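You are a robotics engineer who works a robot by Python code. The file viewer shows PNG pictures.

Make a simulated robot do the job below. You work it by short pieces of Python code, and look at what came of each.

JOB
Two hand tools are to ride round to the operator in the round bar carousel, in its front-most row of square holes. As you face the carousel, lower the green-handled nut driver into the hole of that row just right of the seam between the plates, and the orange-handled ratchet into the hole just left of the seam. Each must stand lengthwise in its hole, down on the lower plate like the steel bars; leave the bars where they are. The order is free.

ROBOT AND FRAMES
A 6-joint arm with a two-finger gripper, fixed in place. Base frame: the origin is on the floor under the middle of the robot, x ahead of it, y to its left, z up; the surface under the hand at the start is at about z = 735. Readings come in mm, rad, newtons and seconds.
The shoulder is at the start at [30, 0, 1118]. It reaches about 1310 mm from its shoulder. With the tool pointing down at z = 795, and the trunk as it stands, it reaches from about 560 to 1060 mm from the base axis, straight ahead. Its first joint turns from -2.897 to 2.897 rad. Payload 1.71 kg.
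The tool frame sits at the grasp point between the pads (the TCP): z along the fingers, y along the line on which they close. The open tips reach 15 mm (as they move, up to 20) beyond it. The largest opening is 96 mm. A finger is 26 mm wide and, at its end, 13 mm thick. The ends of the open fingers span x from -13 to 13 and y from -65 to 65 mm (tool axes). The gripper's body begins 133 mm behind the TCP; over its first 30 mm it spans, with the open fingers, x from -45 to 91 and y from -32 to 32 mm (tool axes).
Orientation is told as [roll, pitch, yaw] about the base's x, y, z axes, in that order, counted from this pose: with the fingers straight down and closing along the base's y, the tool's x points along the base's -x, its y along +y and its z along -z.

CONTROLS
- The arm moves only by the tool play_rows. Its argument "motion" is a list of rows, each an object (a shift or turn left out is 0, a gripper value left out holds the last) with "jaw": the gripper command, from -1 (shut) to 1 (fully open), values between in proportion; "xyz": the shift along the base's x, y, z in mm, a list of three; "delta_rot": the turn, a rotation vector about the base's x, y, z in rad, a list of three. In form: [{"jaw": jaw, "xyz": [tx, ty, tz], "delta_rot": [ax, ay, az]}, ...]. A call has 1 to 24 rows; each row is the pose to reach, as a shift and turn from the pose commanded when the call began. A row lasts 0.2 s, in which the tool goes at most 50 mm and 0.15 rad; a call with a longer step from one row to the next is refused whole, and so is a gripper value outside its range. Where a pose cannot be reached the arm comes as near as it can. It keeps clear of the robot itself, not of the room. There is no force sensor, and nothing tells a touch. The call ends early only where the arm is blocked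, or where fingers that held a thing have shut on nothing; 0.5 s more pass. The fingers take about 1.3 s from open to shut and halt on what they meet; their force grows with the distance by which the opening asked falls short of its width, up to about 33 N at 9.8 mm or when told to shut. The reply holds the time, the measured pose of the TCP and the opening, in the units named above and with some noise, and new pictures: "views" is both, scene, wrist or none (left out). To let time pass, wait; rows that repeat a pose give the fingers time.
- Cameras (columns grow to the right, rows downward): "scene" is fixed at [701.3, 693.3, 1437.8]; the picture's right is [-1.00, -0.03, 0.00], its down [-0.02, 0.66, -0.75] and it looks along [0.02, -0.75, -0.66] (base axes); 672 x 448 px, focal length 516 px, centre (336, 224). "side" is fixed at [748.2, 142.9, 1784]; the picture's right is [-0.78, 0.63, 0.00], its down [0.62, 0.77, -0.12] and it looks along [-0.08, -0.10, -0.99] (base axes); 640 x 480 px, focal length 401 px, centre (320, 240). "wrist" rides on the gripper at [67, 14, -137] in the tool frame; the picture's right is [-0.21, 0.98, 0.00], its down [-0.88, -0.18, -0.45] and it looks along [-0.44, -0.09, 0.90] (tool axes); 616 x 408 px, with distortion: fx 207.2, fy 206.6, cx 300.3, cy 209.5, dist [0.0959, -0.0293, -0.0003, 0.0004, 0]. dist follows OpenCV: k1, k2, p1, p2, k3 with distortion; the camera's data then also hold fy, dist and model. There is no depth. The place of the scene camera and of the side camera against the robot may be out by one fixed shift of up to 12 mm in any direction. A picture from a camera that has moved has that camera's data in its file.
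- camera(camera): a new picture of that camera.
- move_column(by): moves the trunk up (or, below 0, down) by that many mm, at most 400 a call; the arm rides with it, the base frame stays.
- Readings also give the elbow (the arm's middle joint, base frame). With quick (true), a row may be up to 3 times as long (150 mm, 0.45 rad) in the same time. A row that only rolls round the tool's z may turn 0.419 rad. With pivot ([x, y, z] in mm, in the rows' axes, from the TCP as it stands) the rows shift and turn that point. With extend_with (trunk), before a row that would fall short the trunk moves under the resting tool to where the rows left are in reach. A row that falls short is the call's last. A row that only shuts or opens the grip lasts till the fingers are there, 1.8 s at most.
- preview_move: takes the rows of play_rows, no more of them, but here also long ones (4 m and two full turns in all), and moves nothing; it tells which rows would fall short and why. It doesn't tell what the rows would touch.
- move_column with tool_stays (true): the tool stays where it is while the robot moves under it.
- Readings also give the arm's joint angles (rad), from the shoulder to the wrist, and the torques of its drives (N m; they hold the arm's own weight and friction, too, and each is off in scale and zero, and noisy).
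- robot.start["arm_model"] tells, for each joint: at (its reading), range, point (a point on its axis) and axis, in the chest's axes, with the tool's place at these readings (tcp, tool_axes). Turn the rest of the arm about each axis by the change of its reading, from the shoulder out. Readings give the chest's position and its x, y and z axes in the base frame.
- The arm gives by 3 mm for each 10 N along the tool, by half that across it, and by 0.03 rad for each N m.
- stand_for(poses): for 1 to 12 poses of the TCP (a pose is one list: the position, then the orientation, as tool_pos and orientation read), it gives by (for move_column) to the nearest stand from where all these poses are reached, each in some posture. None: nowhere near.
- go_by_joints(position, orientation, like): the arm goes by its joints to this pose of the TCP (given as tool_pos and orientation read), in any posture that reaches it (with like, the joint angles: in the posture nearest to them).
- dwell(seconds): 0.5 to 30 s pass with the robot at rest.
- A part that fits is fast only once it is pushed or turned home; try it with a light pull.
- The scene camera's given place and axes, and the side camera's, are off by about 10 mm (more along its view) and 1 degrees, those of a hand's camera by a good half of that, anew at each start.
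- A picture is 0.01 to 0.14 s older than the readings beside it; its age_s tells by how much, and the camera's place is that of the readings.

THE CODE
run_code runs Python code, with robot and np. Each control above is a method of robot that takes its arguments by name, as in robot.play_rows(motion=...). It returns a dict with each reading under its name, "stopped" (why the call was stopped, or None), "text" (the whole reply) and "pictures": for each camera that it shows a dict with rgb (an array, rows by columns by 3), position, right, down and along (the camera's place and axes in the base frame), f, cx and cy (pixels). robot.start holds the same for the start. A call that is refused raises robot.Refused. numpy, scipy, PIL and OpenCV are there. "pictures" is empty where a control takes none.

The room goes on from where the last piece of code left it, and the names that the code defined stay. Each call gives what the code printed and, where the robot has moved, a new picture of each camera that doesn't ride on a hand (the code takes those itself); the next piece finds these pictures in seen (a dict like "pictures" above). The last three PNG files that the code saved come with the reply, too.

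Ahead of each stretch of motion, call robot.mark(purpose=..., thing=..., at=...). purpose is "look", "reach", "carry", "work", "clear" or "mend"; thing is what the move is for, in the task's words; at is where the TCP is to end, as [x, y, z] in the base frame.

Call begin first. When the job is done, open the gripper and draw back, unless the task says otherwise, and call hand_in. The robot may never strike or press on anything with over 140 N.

Request:
begin()

```text
The code runs in /workdir/runs/start0.
clock: 0.0
tool_pos: [562.7, -260.3, 1098.7]
orientation: [-0.001, 0.001, -0.001]
finger_gap: 96.2
joint angles: [0.469, 0.173, 0.0, 2.143, 0.005, 1.557, -0.469]
joint torques: [-1.03, -24.54, 1.34, -16.72, 0.17, -0.21, -0.2]
elbow: [105.2, -39.4, 1608.0]
trunk travel left (down, up): [-285.0, 105.0]
chest position: [18.4, 0.9, 1117.9]
chest axes: [[0.9999, -0.0002, -0.0157], [0.0002, 1.0, 0.0], [0.0157, 0.0, 0.9999]]
at 0 s; pictures: scene, side
```

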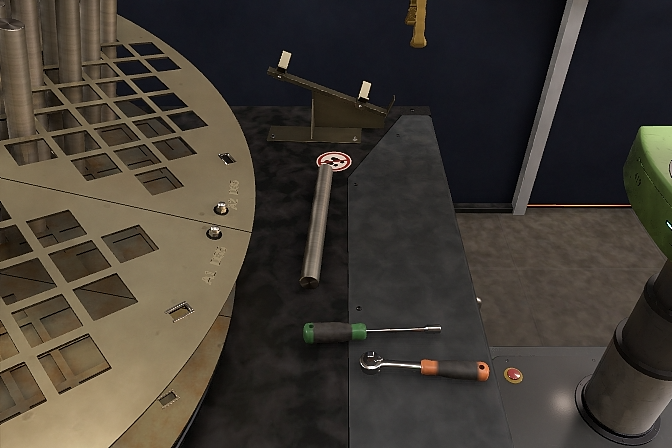

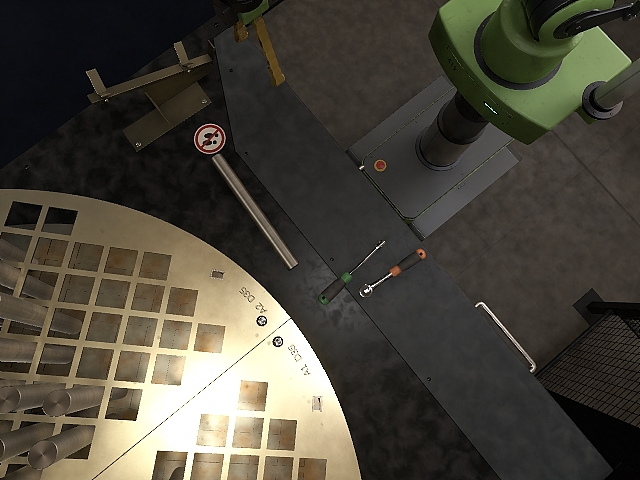

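```python
import cv2, json
from PIL import Image
s=robot.start
for k,v in s.items():
    if k!='pictures': print(k,':',v)
for k,p in s['pictures'].items():
    print(k,{a:(b if a!='rgb' else b.shape) for a,b in p.items()})
w=robot.camera(camera='wrist')
print(w['text'])
for k,p in w['pictures'].items():
    print(k,{a:(b if a!='rgb' else b.shape) for a,b in p.items()})
def save(name,img,scale=1,crop=None):
    if crop: img=img[crop[1]:crop[3],crop[0]:crop[2]]
    img=cv2.resize(img,None,fx=scale,fy=scale,interpolation=cv2.INTER_CUBIC)
    Image.fromarray(img).save(name)
save('w0.png',w['pictures']['wrist']['rgb'],2)
save('sc0.png',s['pictures']['scene']['rgb'],2)
save('si0.png',s['pictures']['side']['rgb'],2)
```

```text
stopped : None
text : clock: 0.0
tool_pos: [562.7, -260.3, 1098.7]
orientation: [-0.001, 0.001, -0.001]
finger_gap: 96.2
joint angles: [0.469, 0.173, 0.0, 2.143, 0.005, 1.557, -0.469]
joint torques: [-1.03, -24.54, 1.34, -16.72, 0.17, -0.21, -0.2]
elbow: [105.2, -39.4, 1608.0]
trunk travel left (down, up): [-285.0, 105.0]
chest position: [18.4, 0.9, 1117.9]
chest axes: [[0.9999, -0.0002, -0.0157], [0.0002, 1.0, 0.0], [0.0157, 0.0, 0.9999]]
clock : 0.0
tool_pos : [562.7, -260.3, 1098.7]
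orientation : [-0.001, 0.001, -0.001]
finger_gap : 96.2
joint angles : [0.469, 0.173, 0.0, 2.143, 0.005, 1.557, -0.469]
joint torques : [-1.03, -24.54, 1.34, -16.72, 0.17, -0.21, -0.2]
elbow : [105.2, -39.4, 1608.0]
trunk travel left (down, up) : [-285.0, 105.0]
chest position : [18.4, 0.9, 1117.9]
chest axes : [[0.9999, -0.0002, -0.0157], [0.0002, 1.0, 0.0], [0.0157, 0.0, 0.9999]]
arm_model : {'at': [0.47002, 0.17349, 0.0, 2.14309, 0.00611, 1.55753, -0.46967], 'range': [[-2.86234, 2.86234], [-0.90757, 1.46608], [0.0, 0.0], [0.48869, 2.9147], [-2.86234, 2.86234], [-2.00713, 2.00713], [-3.00197, 3.00197]], 'point': [[15.3, 0.0, -177.4], [12.5, 0.0, 0.6], [33.2, -11.7, 148.5], [81.6, -39.0, 493.5], [430.9, -214.5, 249.4], [520.0, -259.7, 250.8], [522.0, -259.8, 185.8]], 'axis': [[0.0157, 0.0, -0.9999], [0.0, 0.0, 0.0], [0.0, 0.0, 0.0], [0.0, 0.0, 0.0], [0.8915, -0.4529, 0.014], [0.4527, 0.8916, 0.0132], [0.0303, -0.0006, -0.9995]], 'slides': [False, False, False, False, False, False, False], 'tcp': [527.7, -259.9, -1.1], 'tool_axes': [[-0.9995, 0.0003, -0.0303], [0.0003, 1.0, -0.0006], [0.0303, -0.0006, -0.9995]]}
scene {'position': array([ 701.3,  693.3, 1437.8]), 'right': array([-0.9996, -0.0273,  0.    ]), 'down': array([-0.0181,  0.6619, -0.7493]), 'along': array([ 0.0204, -0.7491, -0.6622]), 'f': 516.5, 'cx': 336.0, 'cy': 224.0, 'age_s': 0.07, 'rgb': (448, 672, 3)}
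wrist {'position': array([ 496.1, -245.3, 1237.3]), 'right': array([ 0.2058,  0.9787, -0.0016]), 'down': array([ 0.877 , -0.1837,  0.4439]), 'along': array([ 0.4341, -0.0927, -0.8961]), 'f': 207.2, 'cx': 300.3, 'cy': 209.5, 'fy': 206.6, 'dist': array([ 0.0959, -0.0293, -0.0003,  0.0004,  0.    ]), 'model': 'radial', 'age_s': 0.036, 'rgb': (408, 616, 3)}
side {'position': array([ 748.2,  142.9, 1784. ]), 'right': array([-0.779 ,  0.6271,  0.    ]), 'down': array([ 0.6223,  0.773 , -0.1233]), 'along': array([-0.0773, -0.096 , -0.9924]), 'f': 400.6, 'cx': 320.0, 'cy': 240.0, 'age_s': 0.121, 'rgb': (480, 640, 3)}
taken
wrist {'position': array([ 496.1, -245.3, 1237.3]), 'right': array([ 0.2058,  0.9787, -0.0016]), 'down': array([ 0.877 , -0.1837,  0.4439]), 'along': array([ 0.4341, -0.0927, -0.8961]), 'f': 207.2, 'cx': 300.3, 'cy': 209.5, 'fy': 206.6, 'dist': array([ 0.0959, -0.0293, -0.0003,  0.0004,  0.    ]), 'model': 'radial', 'age_s': 0.036, 'rgb': (408, 616, 3)}
at 0 s; pictures: w0.png, sc0.png, si0.png
```

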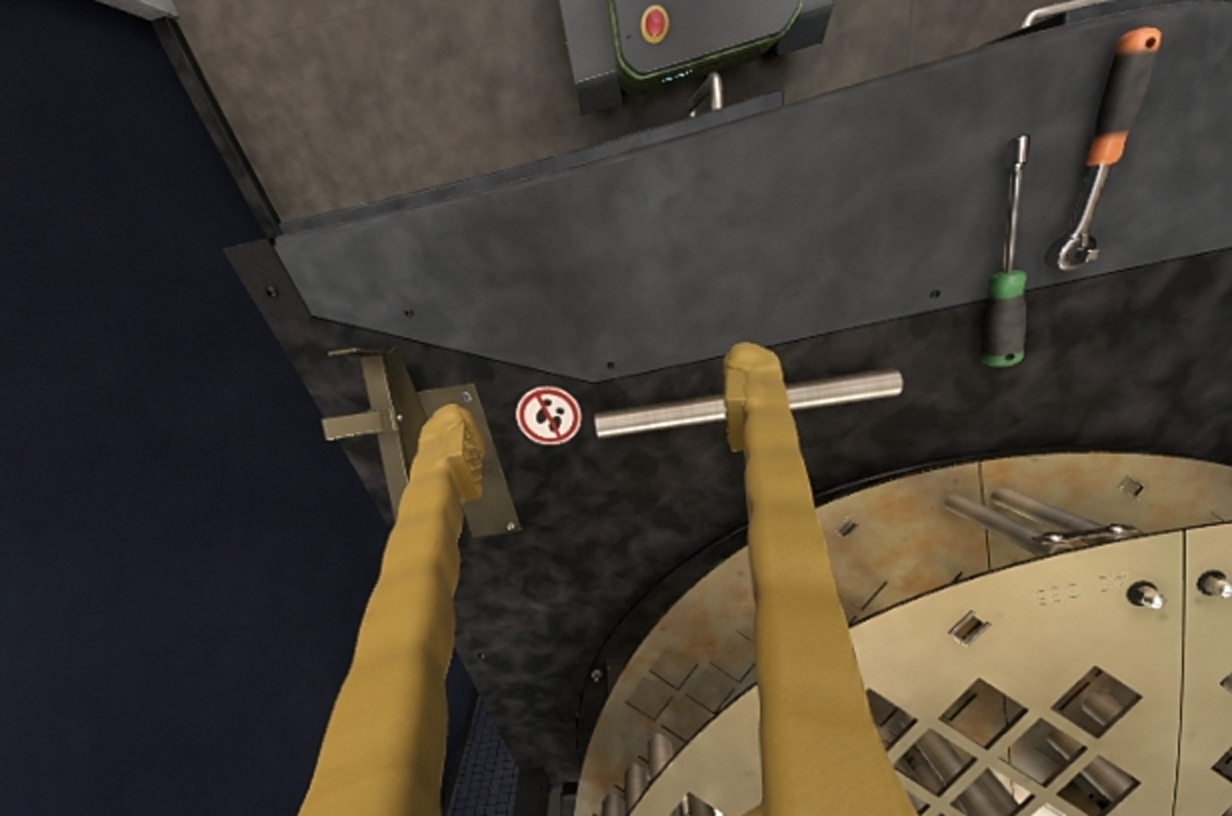

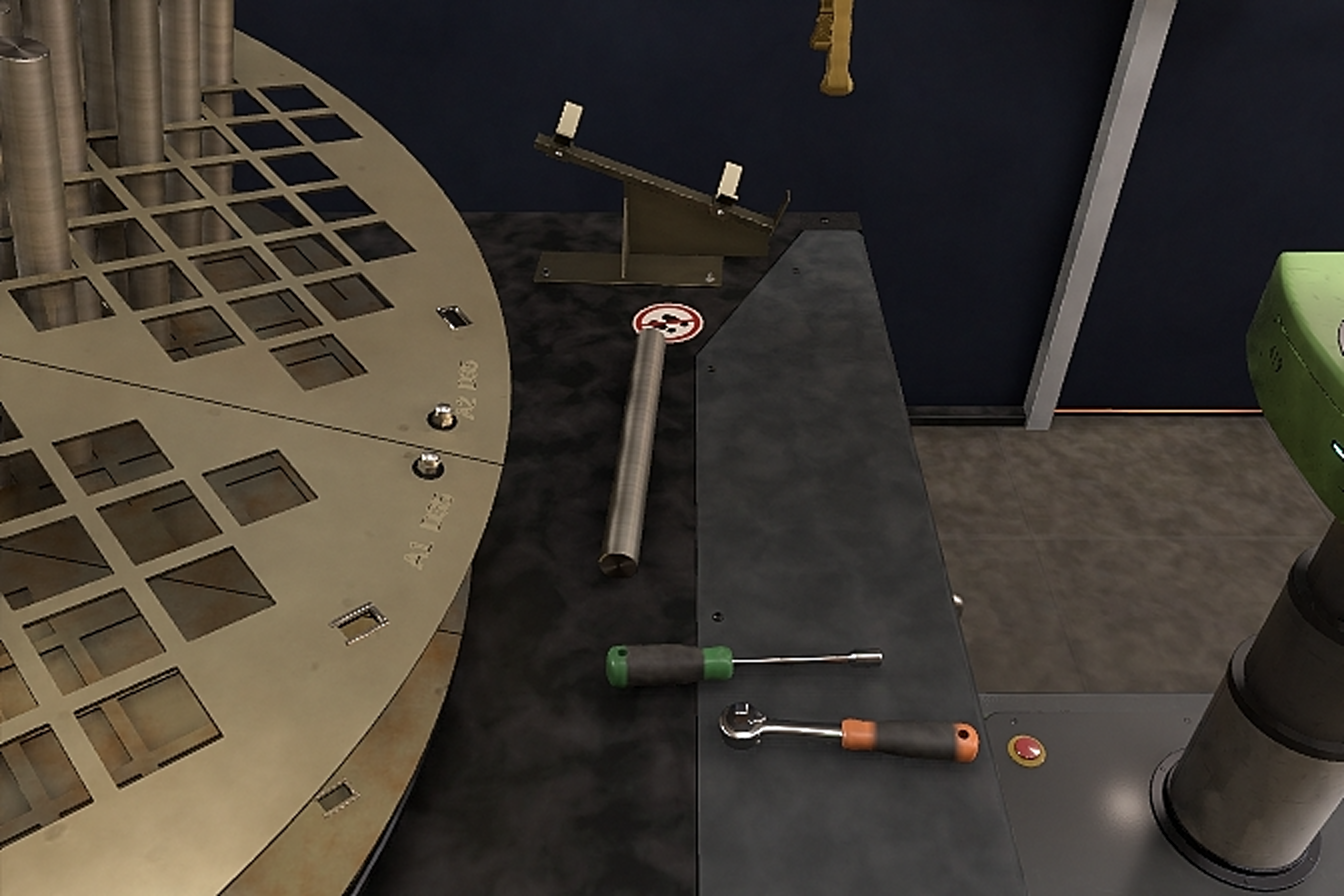

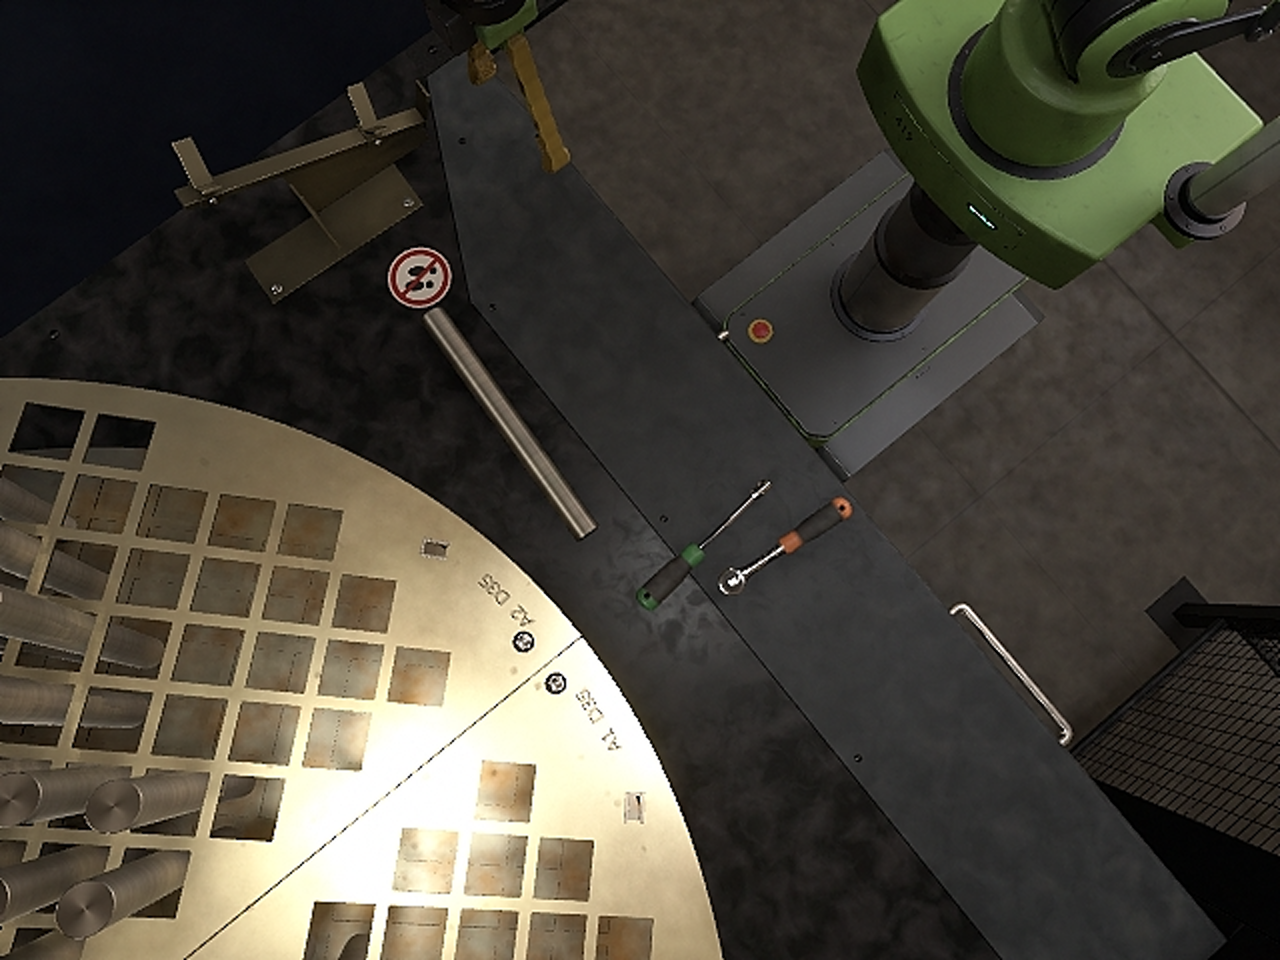

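```python
from scipy.spatial.transform import Rotation as Rot
from scipy.optimize import least_squares
def avg_cam(name,n=8):
    ims=[];p=None
    for i in range(n):
        p=robot.camera(camera=name)['pictures'][name]
        ims.append(p['rgb'].astype(np.float32))
    q=dict(p); q['rgb']=np.clip(np.mean(ims,0)+.5,0,255).astype(np.uint8)
    return q
C0={k:avg_cam(k) for k in ['scene','side','wrist']}
def zoom(name,img,crop,scale,step=10,gamma=1.0,pts=None,lines=None):
    x0,y0,x1,y1=crop
    im=img[y0:y1,x0:x1]
    im=(255*(im/255.)**gamma).astype(np.uint8)
    im=cv2.resize(im,None,fx=scale,fy=scale,interpolation=cv2.INTER_CUBIC).copy()
    # ticks: pixel index coordinates (pixel centres)
    for x in range((x0//step+1)*step,x1,step):
        X=int((x-x0+.5)*scale); cv2.line(im,(X,0),(X,8),(255,255,0),1); cv2.putText(im,str(x),(X-12,20),0,.4,(255,255,0),1)
    for y in range((y0//step+1)*step,y1,step):
        Y=int((y-y0+.5)*scale); cv2.line(im,(0,Y),(8,Y),(255,255,0),1); cv2.putText(im,str(y),(10,Y+4),0,.4,(255,255,0),1)
    f=lambda p:(int(round((p[0]-x0+.5)*scale-.5)),int(round((p[1]-y0+.5)*scale-.5)))
    if pts is not None:
        for p in pts: cv2.drawMarker(im,f(p),(255,0,255),cv2.MARKER_CROSS,9,1)
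    if lines is not None:
        for l in lines:
            for a,b in zip(l[:-1],l[1:]): cv2.line(im,f(a),f(b),(0,255,255),1,cv2.LINE_AA)
    Image.fromarray(im).save(name)
zoom('a.png',C0['scene']['rgb'],(40,120,280,330),5,20)
zoom('b.png',C0['side']['rgb'],(130,250,350,470),5,20)
zoom('c.png',C0['wrist']['rgb'],(400,210,616,408),5,20)
print(C0['wrist']['position'],C0['wrist']['along'])
```

```text
[ 496.1 -245.3 1237.3] [ 0.4341 -0.0927 -0.8961]
at 0 s; pictures: a.png, b.png, c.png
```

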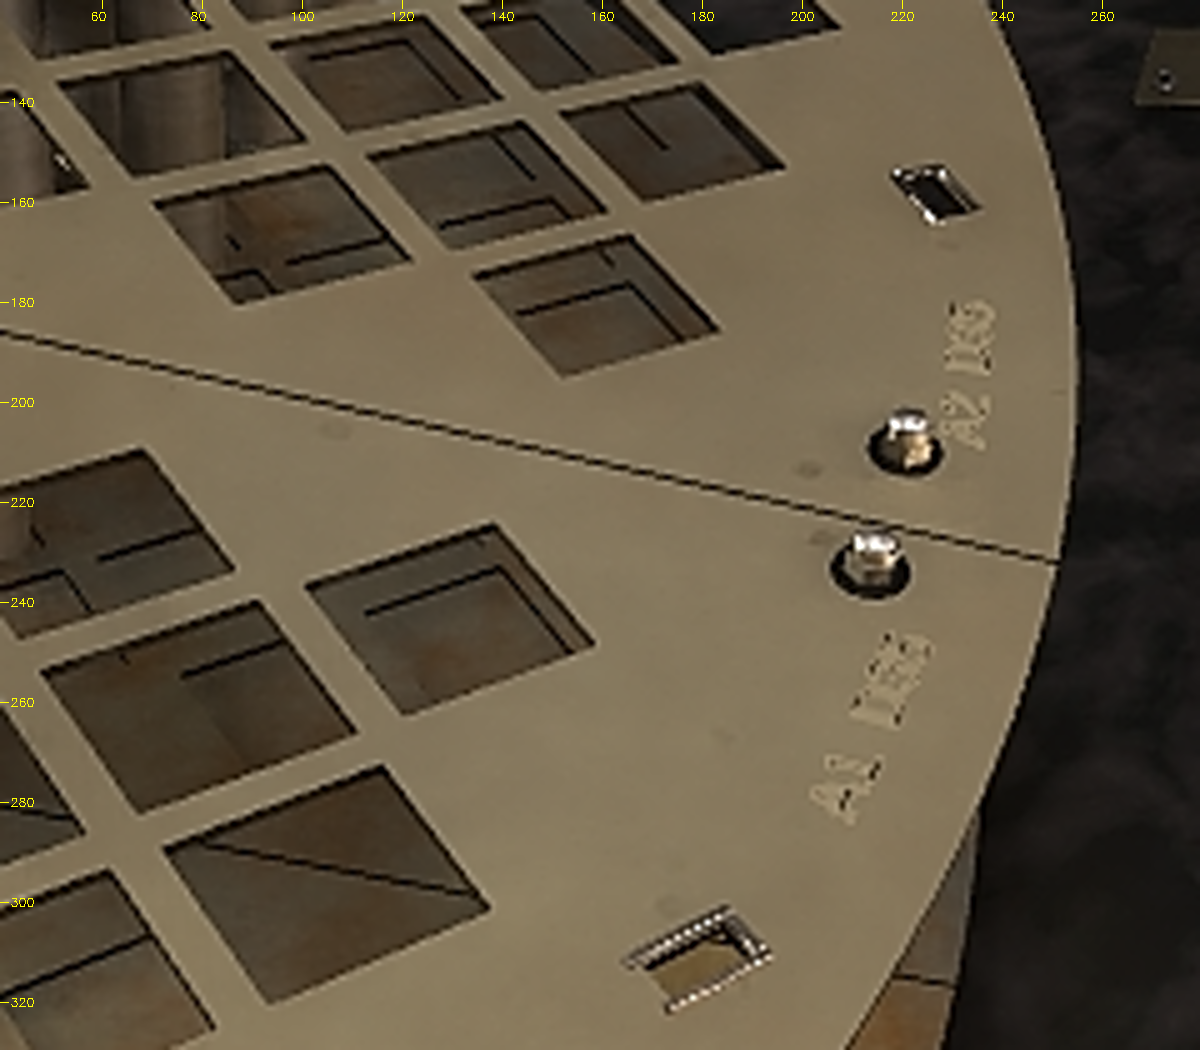

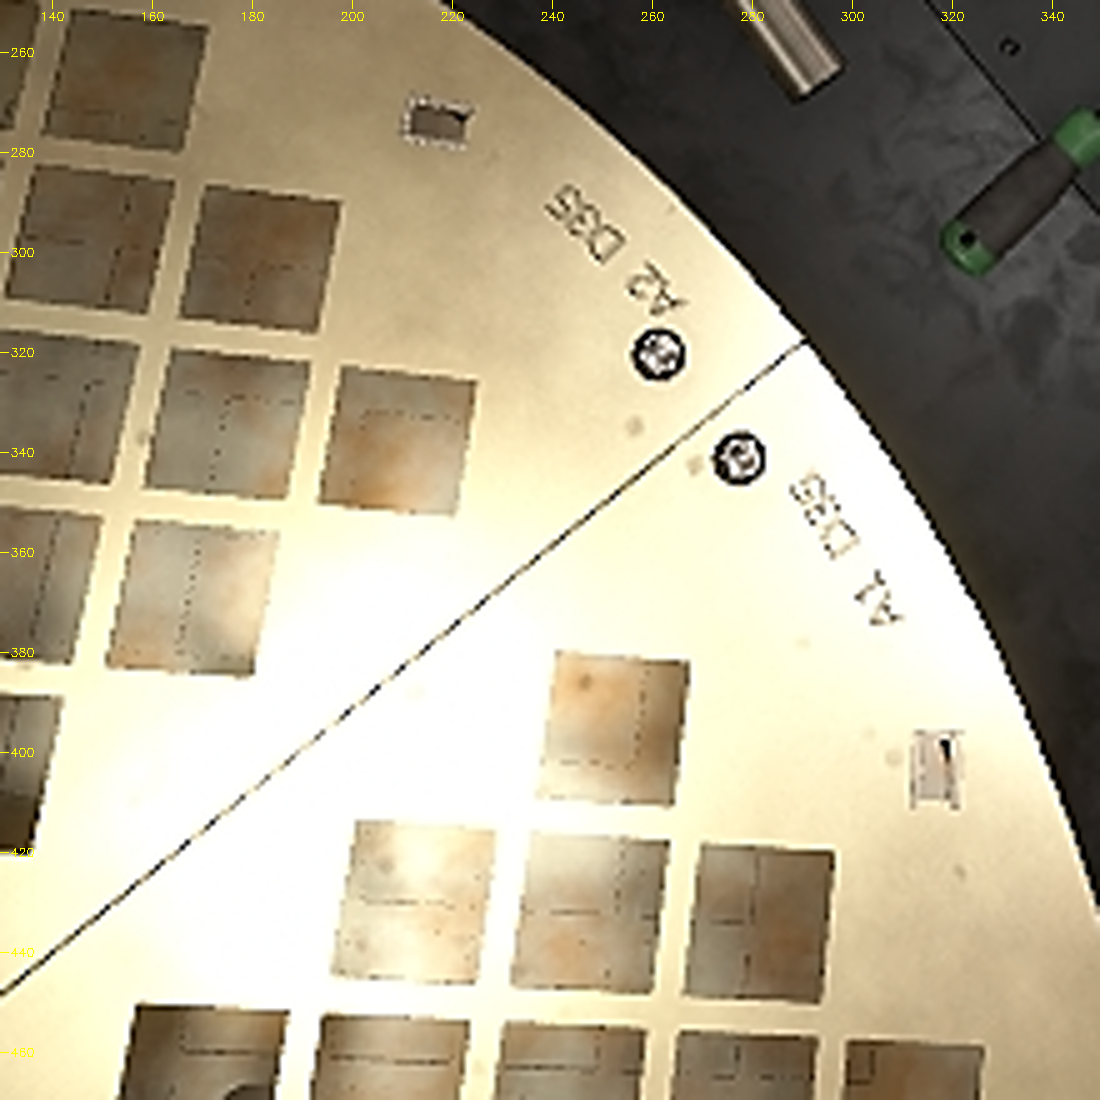

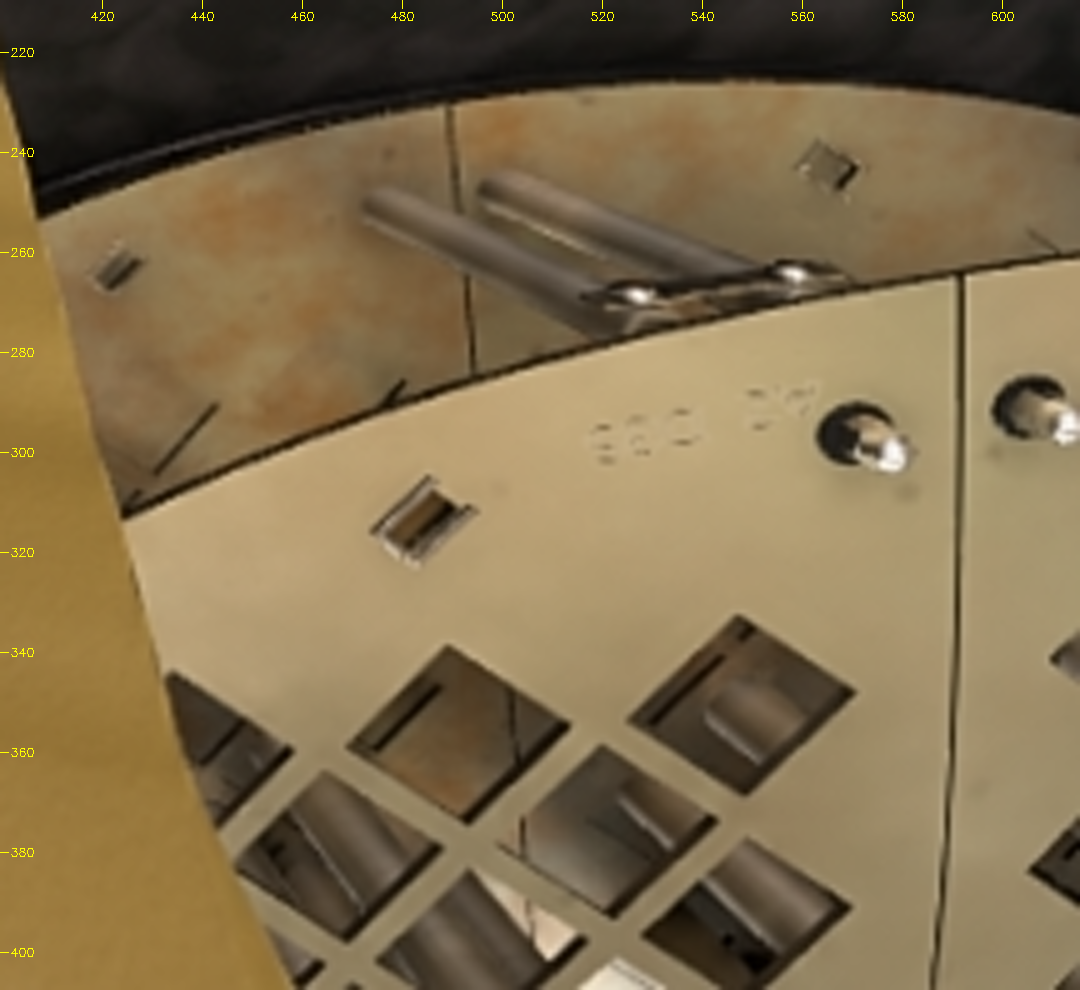

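```python
zoom('a.png',C0['scene']['rgb'],(290,260,500,400),6,20,0.7)
zoom('b.png',C0['side']['rgb'],(305,225,440,315),9,10,0.7)
zoom('c.png',C0['wrist']['rgb'],(440,0,616,200),5,20,0.7)
```

```text
at 0 s; pictures: a.png, b.png, c.png
```

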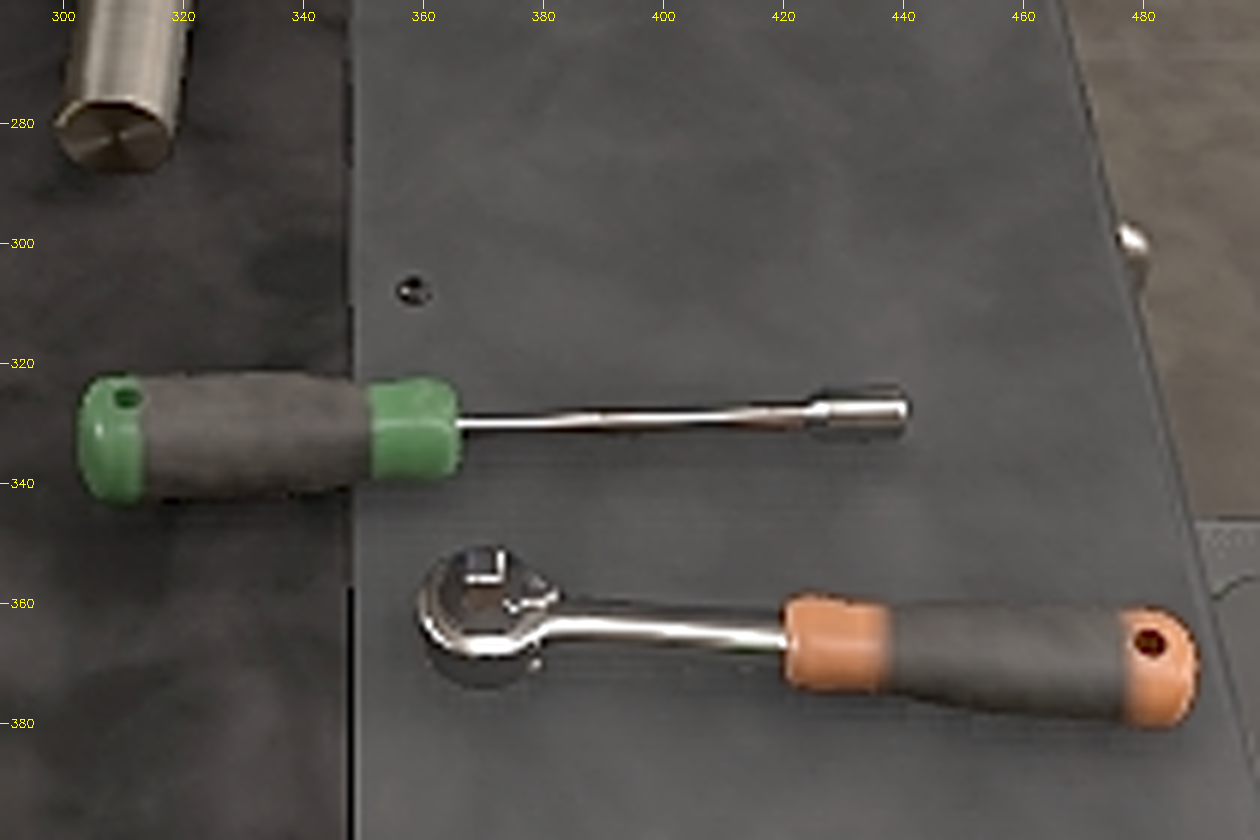

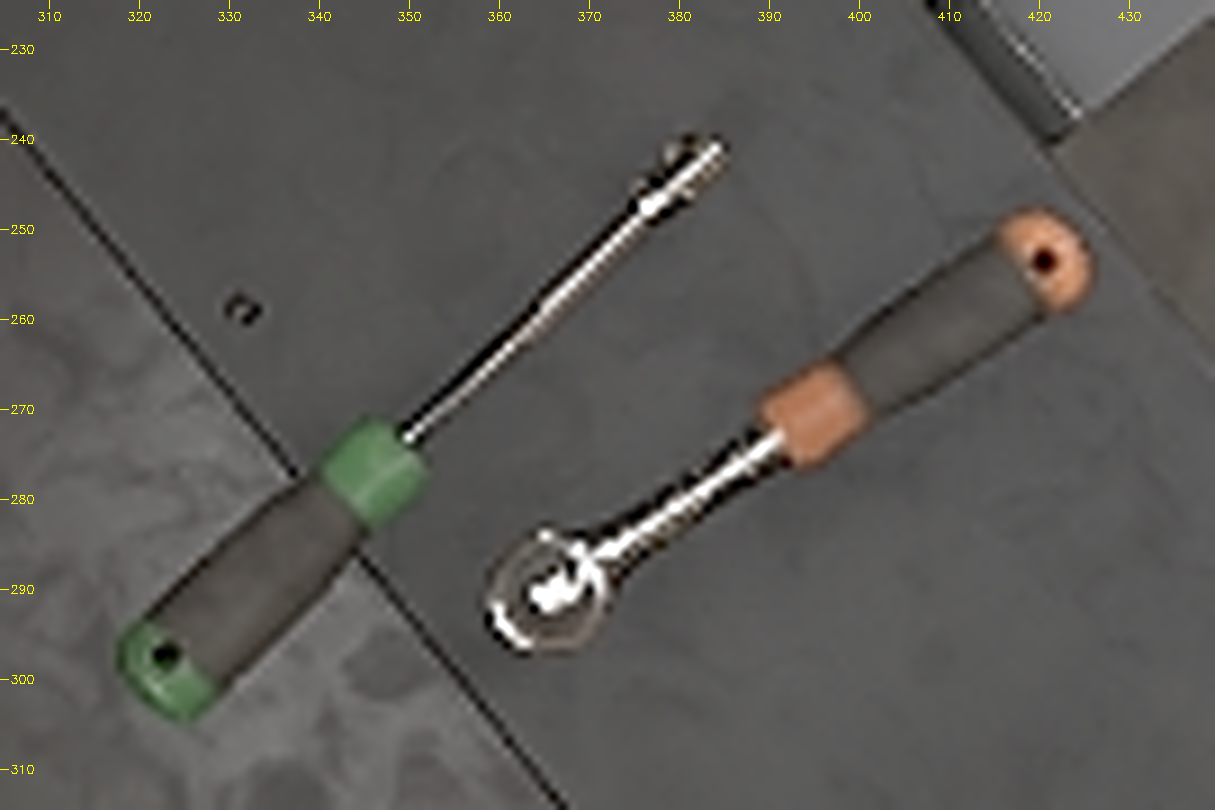

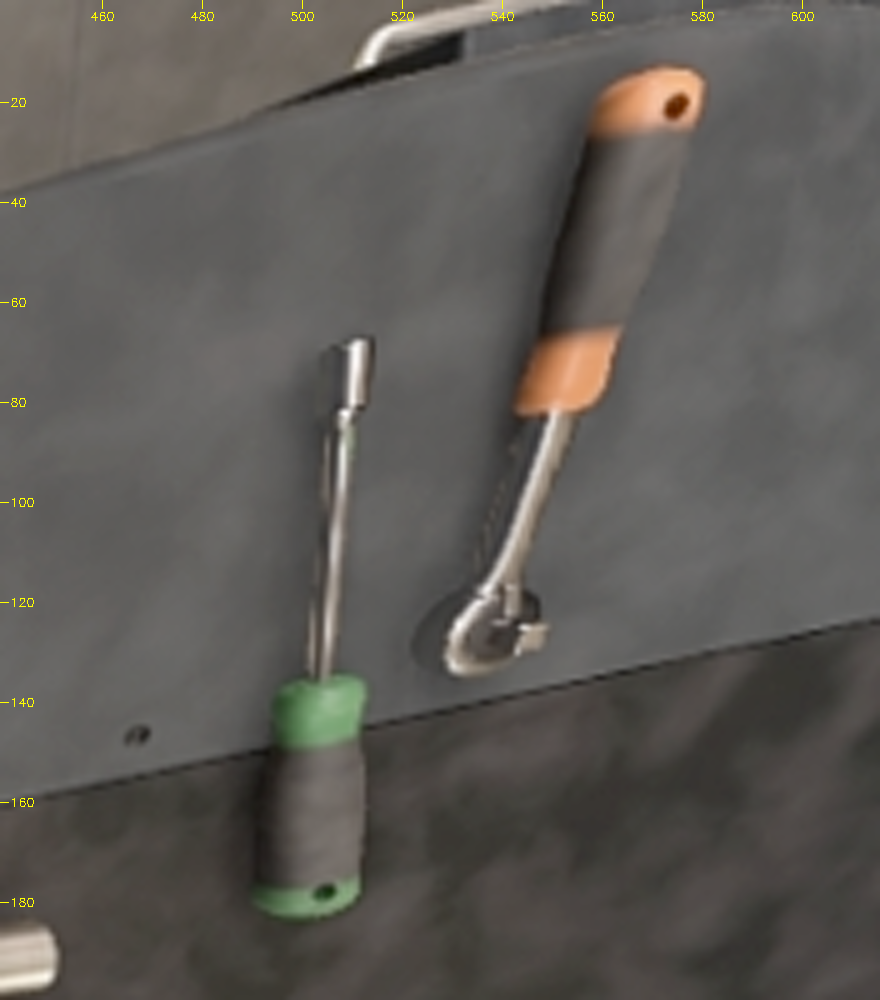

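```python
zoom('a.png',C0['scene']['rgb'],(250,0,450,200),6,20,0.6)
zoom('b.png',C0['side']['rgb'],(110,0,310,180),6,20,0.6)
zoom('c.png',C0['wrist']['rgb'],(100,100,400,290),4,20,0.6)
```

```text
at 0 s; pictures: a.png, b.png, c.png
```

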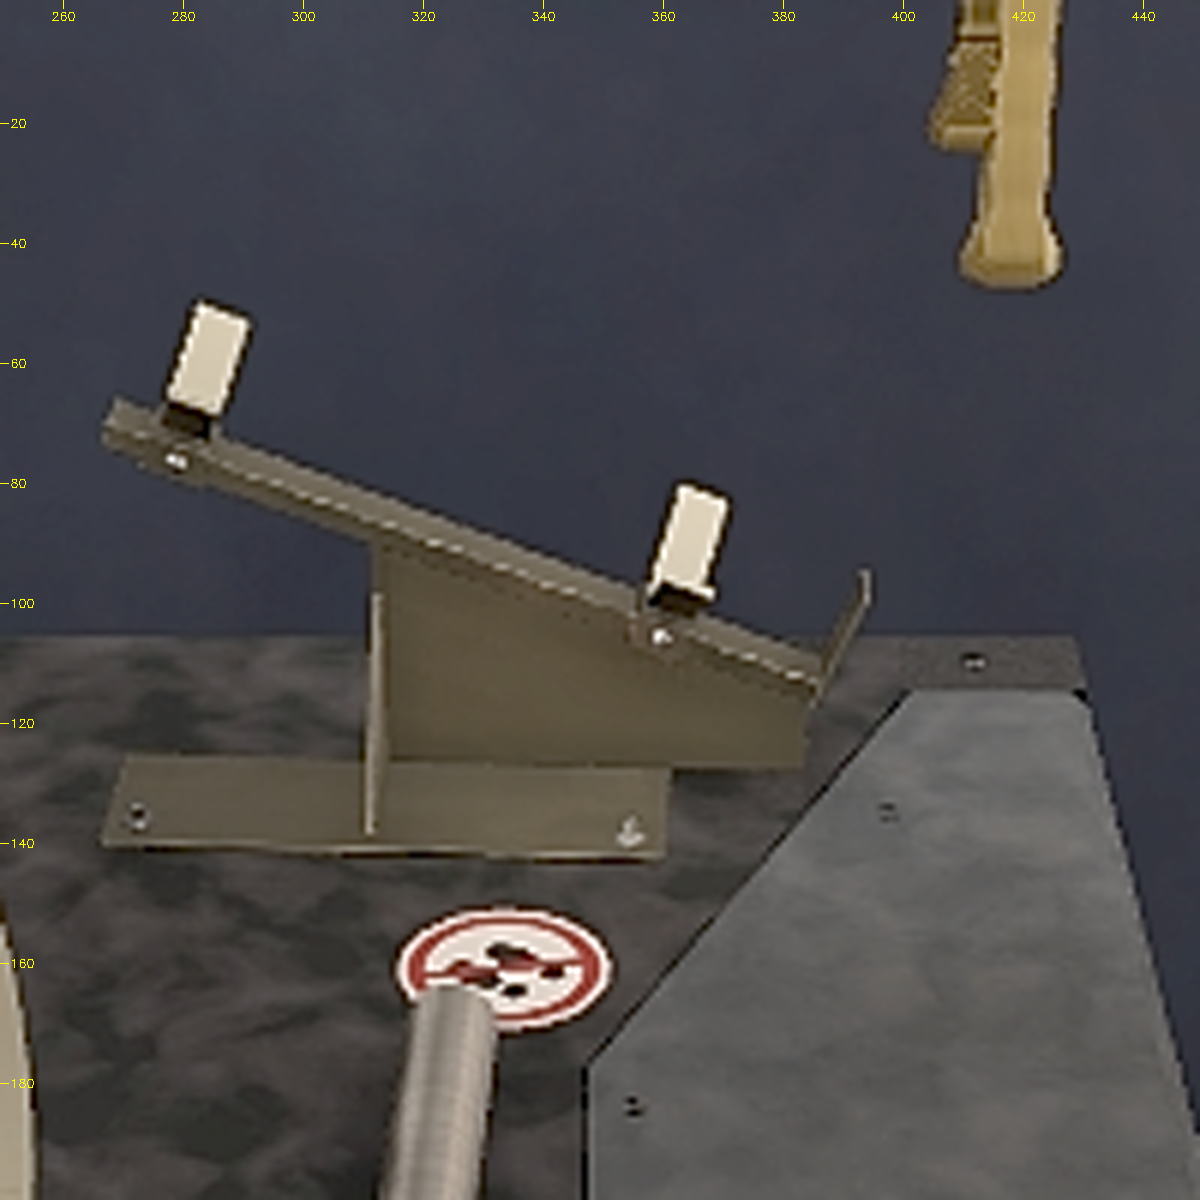

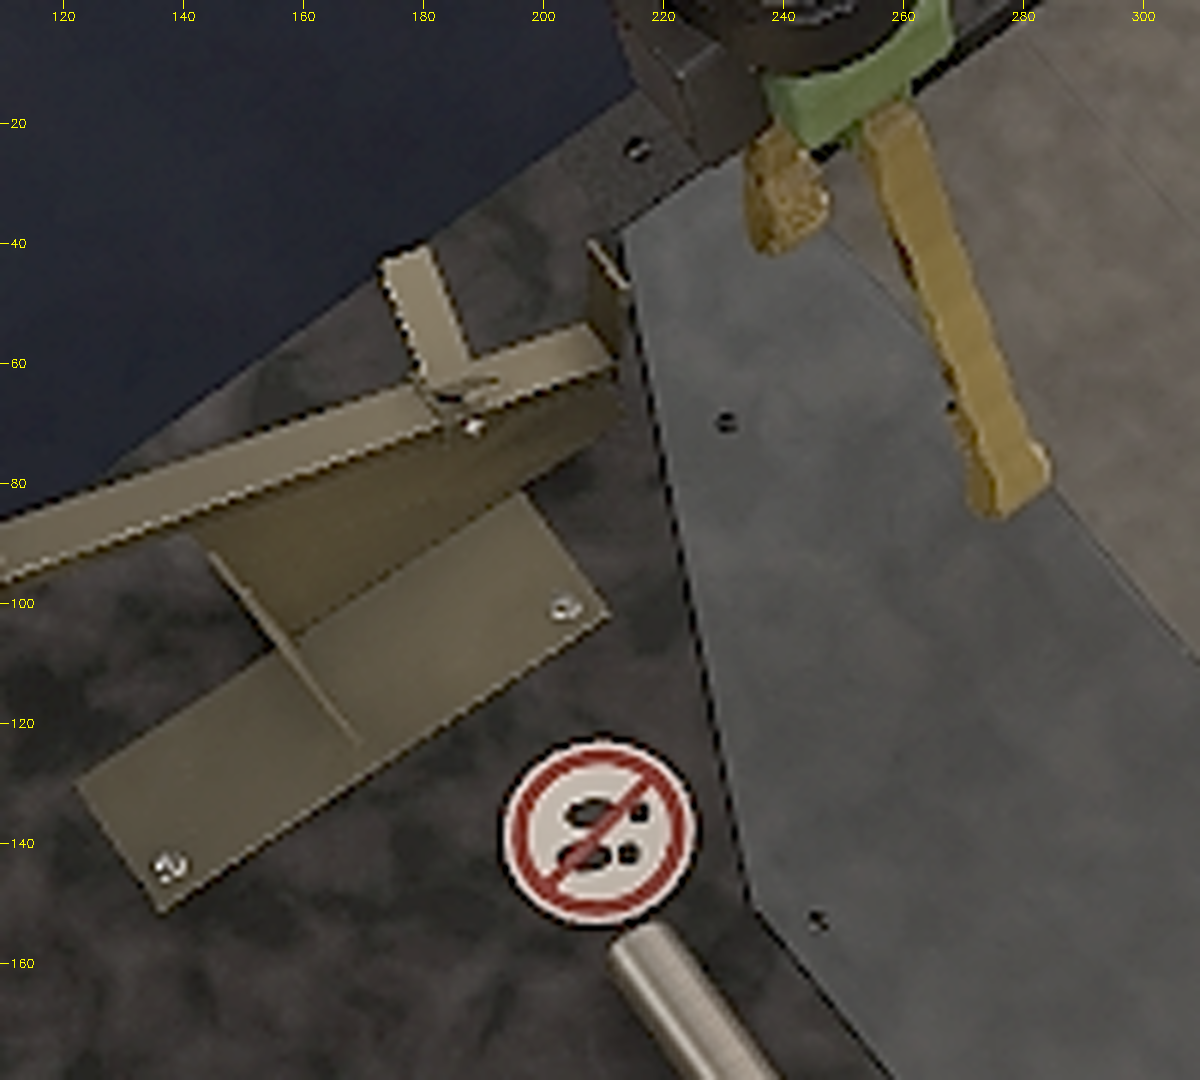

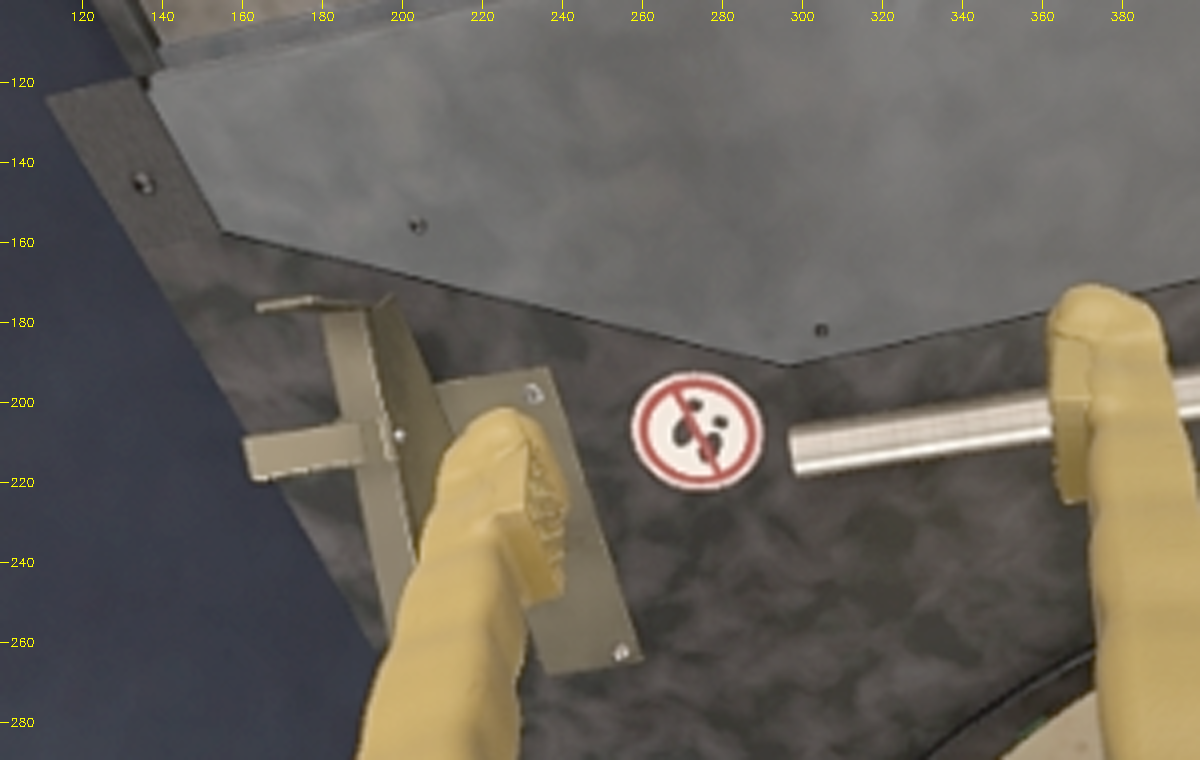

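```python
def Z(x0,y0,s): return lambda X,Y:(x0+(X+.5)/s-.5,y0+(Y+.5)/s-.5)
OBS=[] # (view, name, uv)
def add(view,z,d):
    for k,v in d.items(): OBS.append((view,k,np.array(z(*v))))
def hole(n,px,my,mx,py):
    return {n+a:b for a,b in zip(['_px','_my','_mx','_py'],[px,my,mx,py]) if b}
z=Z(40,120,5)
add('scene',z,{**hole('R',(471,274),(631,233),(721,330),(562,379)),**hole('L',(303,585),(495,522),(597,645),(404,716)),
 **hole('R2',(559,111),(701,81),(787,167),(646,203)),**hole('L2',(162,849),(384,764),(492,909),(272,1005)),
 **hole('R3',(153,202),(330,164),(413,261),(236,306)),**hole('R4',(366,155),(524,120),(609,212),(450,251)),'T_seam':(1060,564),'boltR':(905,450),'boltL':(871,570)})
z=Z(130,250,5)
add('side',z,{**hole('R',(317,503),(341,365),(478,380),(456,516)),**hole('L',(535,798),(556,650),(691,660),(673,807)),
 **hole('R2',(178,318),(204,184),(342,201),(318,334)),**hole('L2',(683,996),(701,843),(836,851),(821,1003)),
 **hole('R3',(105,666),(134,519),(279,532),(253,677)),**hole('R4',(143,486),(171,348),(311,362),(287,499)),'T_seam':(806,341),'boltR':(659,354),'boltL':(739,458)})
z=Z(400,210,5)
add('w0',z,{**hole('R',(745,796),(627,720),(739,614),(858,692)),**hole('R2',(467,825),(346,746),(448,644),(571,726)),
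 **hole('R4',(612,919),(497,844),(603,744),(719,821)),**hole('R3',None,(641,933),(746,837),(853,907)),'L_my':(1050,659),'T_seam':(961,273),'boltR':(856,433),'boltL':(1030,408),
 'low_seam':(449,103),'low_slotL':(829,168)})
add('scene',Z(40,120,5),{'low_seam':(950,985)})
add('scene',Z(0,0,2),{'low_slotL':(337,797)})
add('scene',Z(290,260,6),{'S1':(414,290),'gh':(127,398),'oh':(1150,643)})
add('side',Z(305,225,9),{'S1':(242,309),'gh':(166,654),'oh':(1044,260)})
add('w0',Z(440,0,5),{'S1':(138,735),'gh':(324,891),'oh':(676,105)})
add('scene',Z(250,0,6),dict(S2=(634,1107),S3=(888,812),S4=(974,661),K1=(586,1068),K2=(908,690),sign=(505,968),B1=(629,831),B2=(138,817)))
add('side',Z(110,0,6),dict(S2=(819,920),S3=(727,422),S4=(637,149),K1=(752,906),K2=(621,234),sign=(600,833),B1=(565,607),B2=(169,866)))
add('w0',Z(100,100,4),dict(S2=(821,330),S3=(418,225),S4=(144,183),K1=(790,366),K2=(223,232),sign=(697,431),B1=(533,393),B2=(622,653)))
VIEWS={'scene':C0['scene'],'side':C0['side'],'w0':C0['wrist']}
def kind(v): return 'wrist' if v.startswith('w') else v
CORR={k:np.zeros(6) for k in ['scene','side','wrist']}
def camRT(p,c):
    R=np.array([p['right'],p['down'],p['along']],float).T
    U,_,Vt=np.linalg.svd(R); R=U@Vt
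    return R@Rot.from_rotvec(c[3:]).as_matrix(), np.array(p['position'],float)+R@c[:3]
def projp(p,c,X):
    R,t=camRT(p,c); X=np.atleast_2d(np.array(X,float)); q=(X-t)@R
    x=q[:,0]/q[:,2]; y=q[:,1]/q[:,2]
    if 'dist' in p:
        k1,k2,p1,p2,k3=p['dist']; r2=x*x+y*y; g=1+k1*r2+k2*r2**2+k3*r2**3
        x,y=x*g+2*p1*x*y+p2*(r2+2*x*x), y*g+p1*(r2+2*y*y)+2*p2*x*y
        return np.c_[p['f']*x+p['cx'],p['fy']*y+p['cy']]
    return np.c_[p['f']*x+p['cx']-.5,p['f']*y+p['cy']-.5]
def proj(v,X): return projp(VIEWS[v],CORR[kind(v)],X)
def ray(v,uv):
    p=VIEWS[v]; R,t=camRT(p,CORR[kind(v)])
    if 'dist' in p:
        K=np.array([[p['f'],0,p['cx']],[0,p['fy'],p['cy']],[0,0,1]])
        xy=cv2.undistortPointsIter(np.array(uv,float).reshape(1,1,2),K,np.array(p['dist']),None,None,(3,100,1e-9)).ravel()
    else: xy=[(uv[0]-p['cx']+.5)/p['f'],(uv[1]-p['cy']+.5)/p['f']]
    d=R@np.array([xy[0],xy[1],1]); return t,d/np.linalg.norm(d)
def onz(v,uv,zz):
    t,d=ray(v,uv); return t+d*(zz-t[2])/d[2]
def tri(obs):
    A=np.zeros((3,3));b=np.zeros(3)
    for v,uv in obs:
        t,d=ray(v,uv); M=np.eye(3)-np.outer(d,d); A+=M;b+=M@t
    X=np.linalg.solve(A,b)
    return X,[np.round(proj(v,X)[0]-uv,1) for v,uv in obs]
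np.set_printoptions(precision=2,suppress=True,linewidth=160)
names=sorted({n for _,n,_ in OBS})
for n in names:
    print(n,*tri([(v,uv) for v,m,uv in OBS if m==n]))
```

```text
B1 [ 678.   -473.31  708.82] [array([ 2.1, -0.5]), array([-1.7,  1.6]), array([ 0. , -0.4])]
B2 [ 896.99 -478.29  715.69] [array([ 0.7, -2.6]), array([-0.9,  3.1]), array([-0.5, -2.1])]
K1 [ 695.87 -299.14  708.66] [array([ 1.9, -0.6]), array([-0.5,  2. ]), array([-0.8,  0.3])]
K2 [ 542.14 -621.97  695.7 ] [array([ 2.9, -0.3]), array([-2.9,  0.4]), array([ 2. , -0.2])]
L2_mx [940.04 310.54 973.33] [array([ 0.8, -0. ]), array([-0.3,  0.4])]
L2_my [975.95 273.95 982.21] [array([0.4, 0. ]), array([-0.1,  0.2])]
L2_px [1011.49  311.    992.57] [array([0.1, 0. ]), array([-0.,  0.])]
L2_py [975.16 347.46 983.89] [array([-0.1,  0. ]), array([ 0., -0.])]
L_mx [941.37 219.69 970.19] [array([1.3, 0. ]), array([-0.5,  0.7])]
L_my [970.75 191.09 994.35] [array([ 1.4, -4.3]), array([3.4, 3.5]), array([-5.7, -0.5])]
L_px [1012.91  220.36  990.22] [array([0.6, 0. ]), array([-0.2,  0.3])]
L_py [976.78 257.07 981.33] [array([0.7, 0. ]), array([-0.2,  0.4])]
R2_mx [939.4    1.09 980.54] [array([ 1.5, -4.4]), array([1.8, 4.2]), array([-4.6, -2.3])]
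R2_my [975.27 -35.88 990.32] [array([ 1. , -5.1]), array([2. , 4.5]), array([-4.6, -3.1])]
R2_px [1009.33    1.21 1001.45] [array([ 0.6, -5.1]), array([2.2, 4. ]), array([-4.7, -3.2])]
R2_py [973.75  37.91 991.47] [array([ 0.8, -4.7]), array([2.1, 3.8]), array([-4.8, -2.7])]
R3_mx [1023.41   91.2  1007.6 ] [array([ 0.7, -5.4]), array([3. , 4.1]), array([-5.7, -2.7])]
R3_my [1058.64   54.96 1017.32] [array([ 0.1, -5.9]), array([3.5, 4.2]), array([-5.8, -3.2])]
R3_px [1102.88   80.45 1009.76] [array([0.6, 0.1]), array([-0.3,  0.4])]
R3_py [1057.47  127.82 1018.48] [array([ 0.4, -5.8]), array([3.3, 4. ]), array([-5.6, -2.8])]
R4_mx [981.46  46.42 994.32] [array([ 1.2, -5. ]), array([2.5, 4.3]), array([-5.4, -2.6])]
R4_my [1017.11    9.83 1004.12] [array([ 0.6, -5.5]), array([2.5, 4.3]), array([-5.1, -3.4])]
R4_px [1051.2    46.25 1014.77] [array([ 0.5, -5.8]), array([2.7, 4.3]), array([-5.3, -3.6])]
R4_py [1015.57   82.81 1005.13] [array([ 1.1, -5.2]), array([2.5, 4.2]), array([-5.4, -2.8])]
R_mx [937.74  91.01 982.43] [array([ 1.7, -4.2]), array([2.4, 4. ]), array([-5.5, -1.3])]
R_my [973.25  54.37 992.07] [array([ 1.1, -4.9]), array([2.7, 4.2]), array([-5.5, -2.3])]
R_px [1007.52   91.23 1002.81] [array([ 0.9, -5. ]), array([3., 4.]), array([-5.7, -2.3])]
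R_py [972.03 127.77 993.01] [array([ 1.4, -4.7]), array([2.9, 3.9]), array([-5.9, -1.6])]
S1 [671.75 105.91 722.37] [array([ 2.7, -0.8]), array([1.8, 1.2]), array([-2.8,  3.1])]
S2 [ 675.94 -273.93  708.69] [array([ 2.4, -0.6]), array([-0.4,  2.1]), array([-0.9,  0.6])]
S3 [ 560.31 -506.51  698.83] [array([ 2.7, -0.1]), array([-1.8,  1.1]), array([0.4, 0.3])]
S4 [ 507.88 -653.71  693.8 ] [array([ 2.9, -0.3]), array([-2.6,  0.3]), array([2.1, 0.3])]
T_seam [829.99 159.03 951.12] [array([ 2.6, -2.7]), array([2.5, 3. ]), array([-5.7,  1.3])]
boltL [877.38 178.91 966.98] [array([ 2.3, -3.4]), array([2.9, 3.3]), array([-6. ,  0.6])]
boltR [878.13 126.79 966.  ] [array([ 2.4, -3.3]), array([2.6, 3.5]), array([-5.8,  0.3])]
gh [751.88 170.95 754.33] [array([ 2.5, -1.3]), array([2.3, 1.6]), array([-3.5,  2.8])]
low_seam [887.21 164.83 760.46] [array([-0.1,  1.1]), array([1.5, 0.9])]
low_slotL [941.87 324.58 782.58] [array([-0. ,  0.5]), array([0.8, 0.5])]
oh [482.75 237.93 748.38] [array([ 4.6, -0.5]), array([ 1.6, -0.1]), array([-4.3,  7.3])]
sign [ 730.57 -373.92  704.83] [array([ 1.7, -0.8]), array([-0.9,  2. ]), array([-0.5, -0.4])]
at 0 s; pictures: none, as the robot has not moved
```

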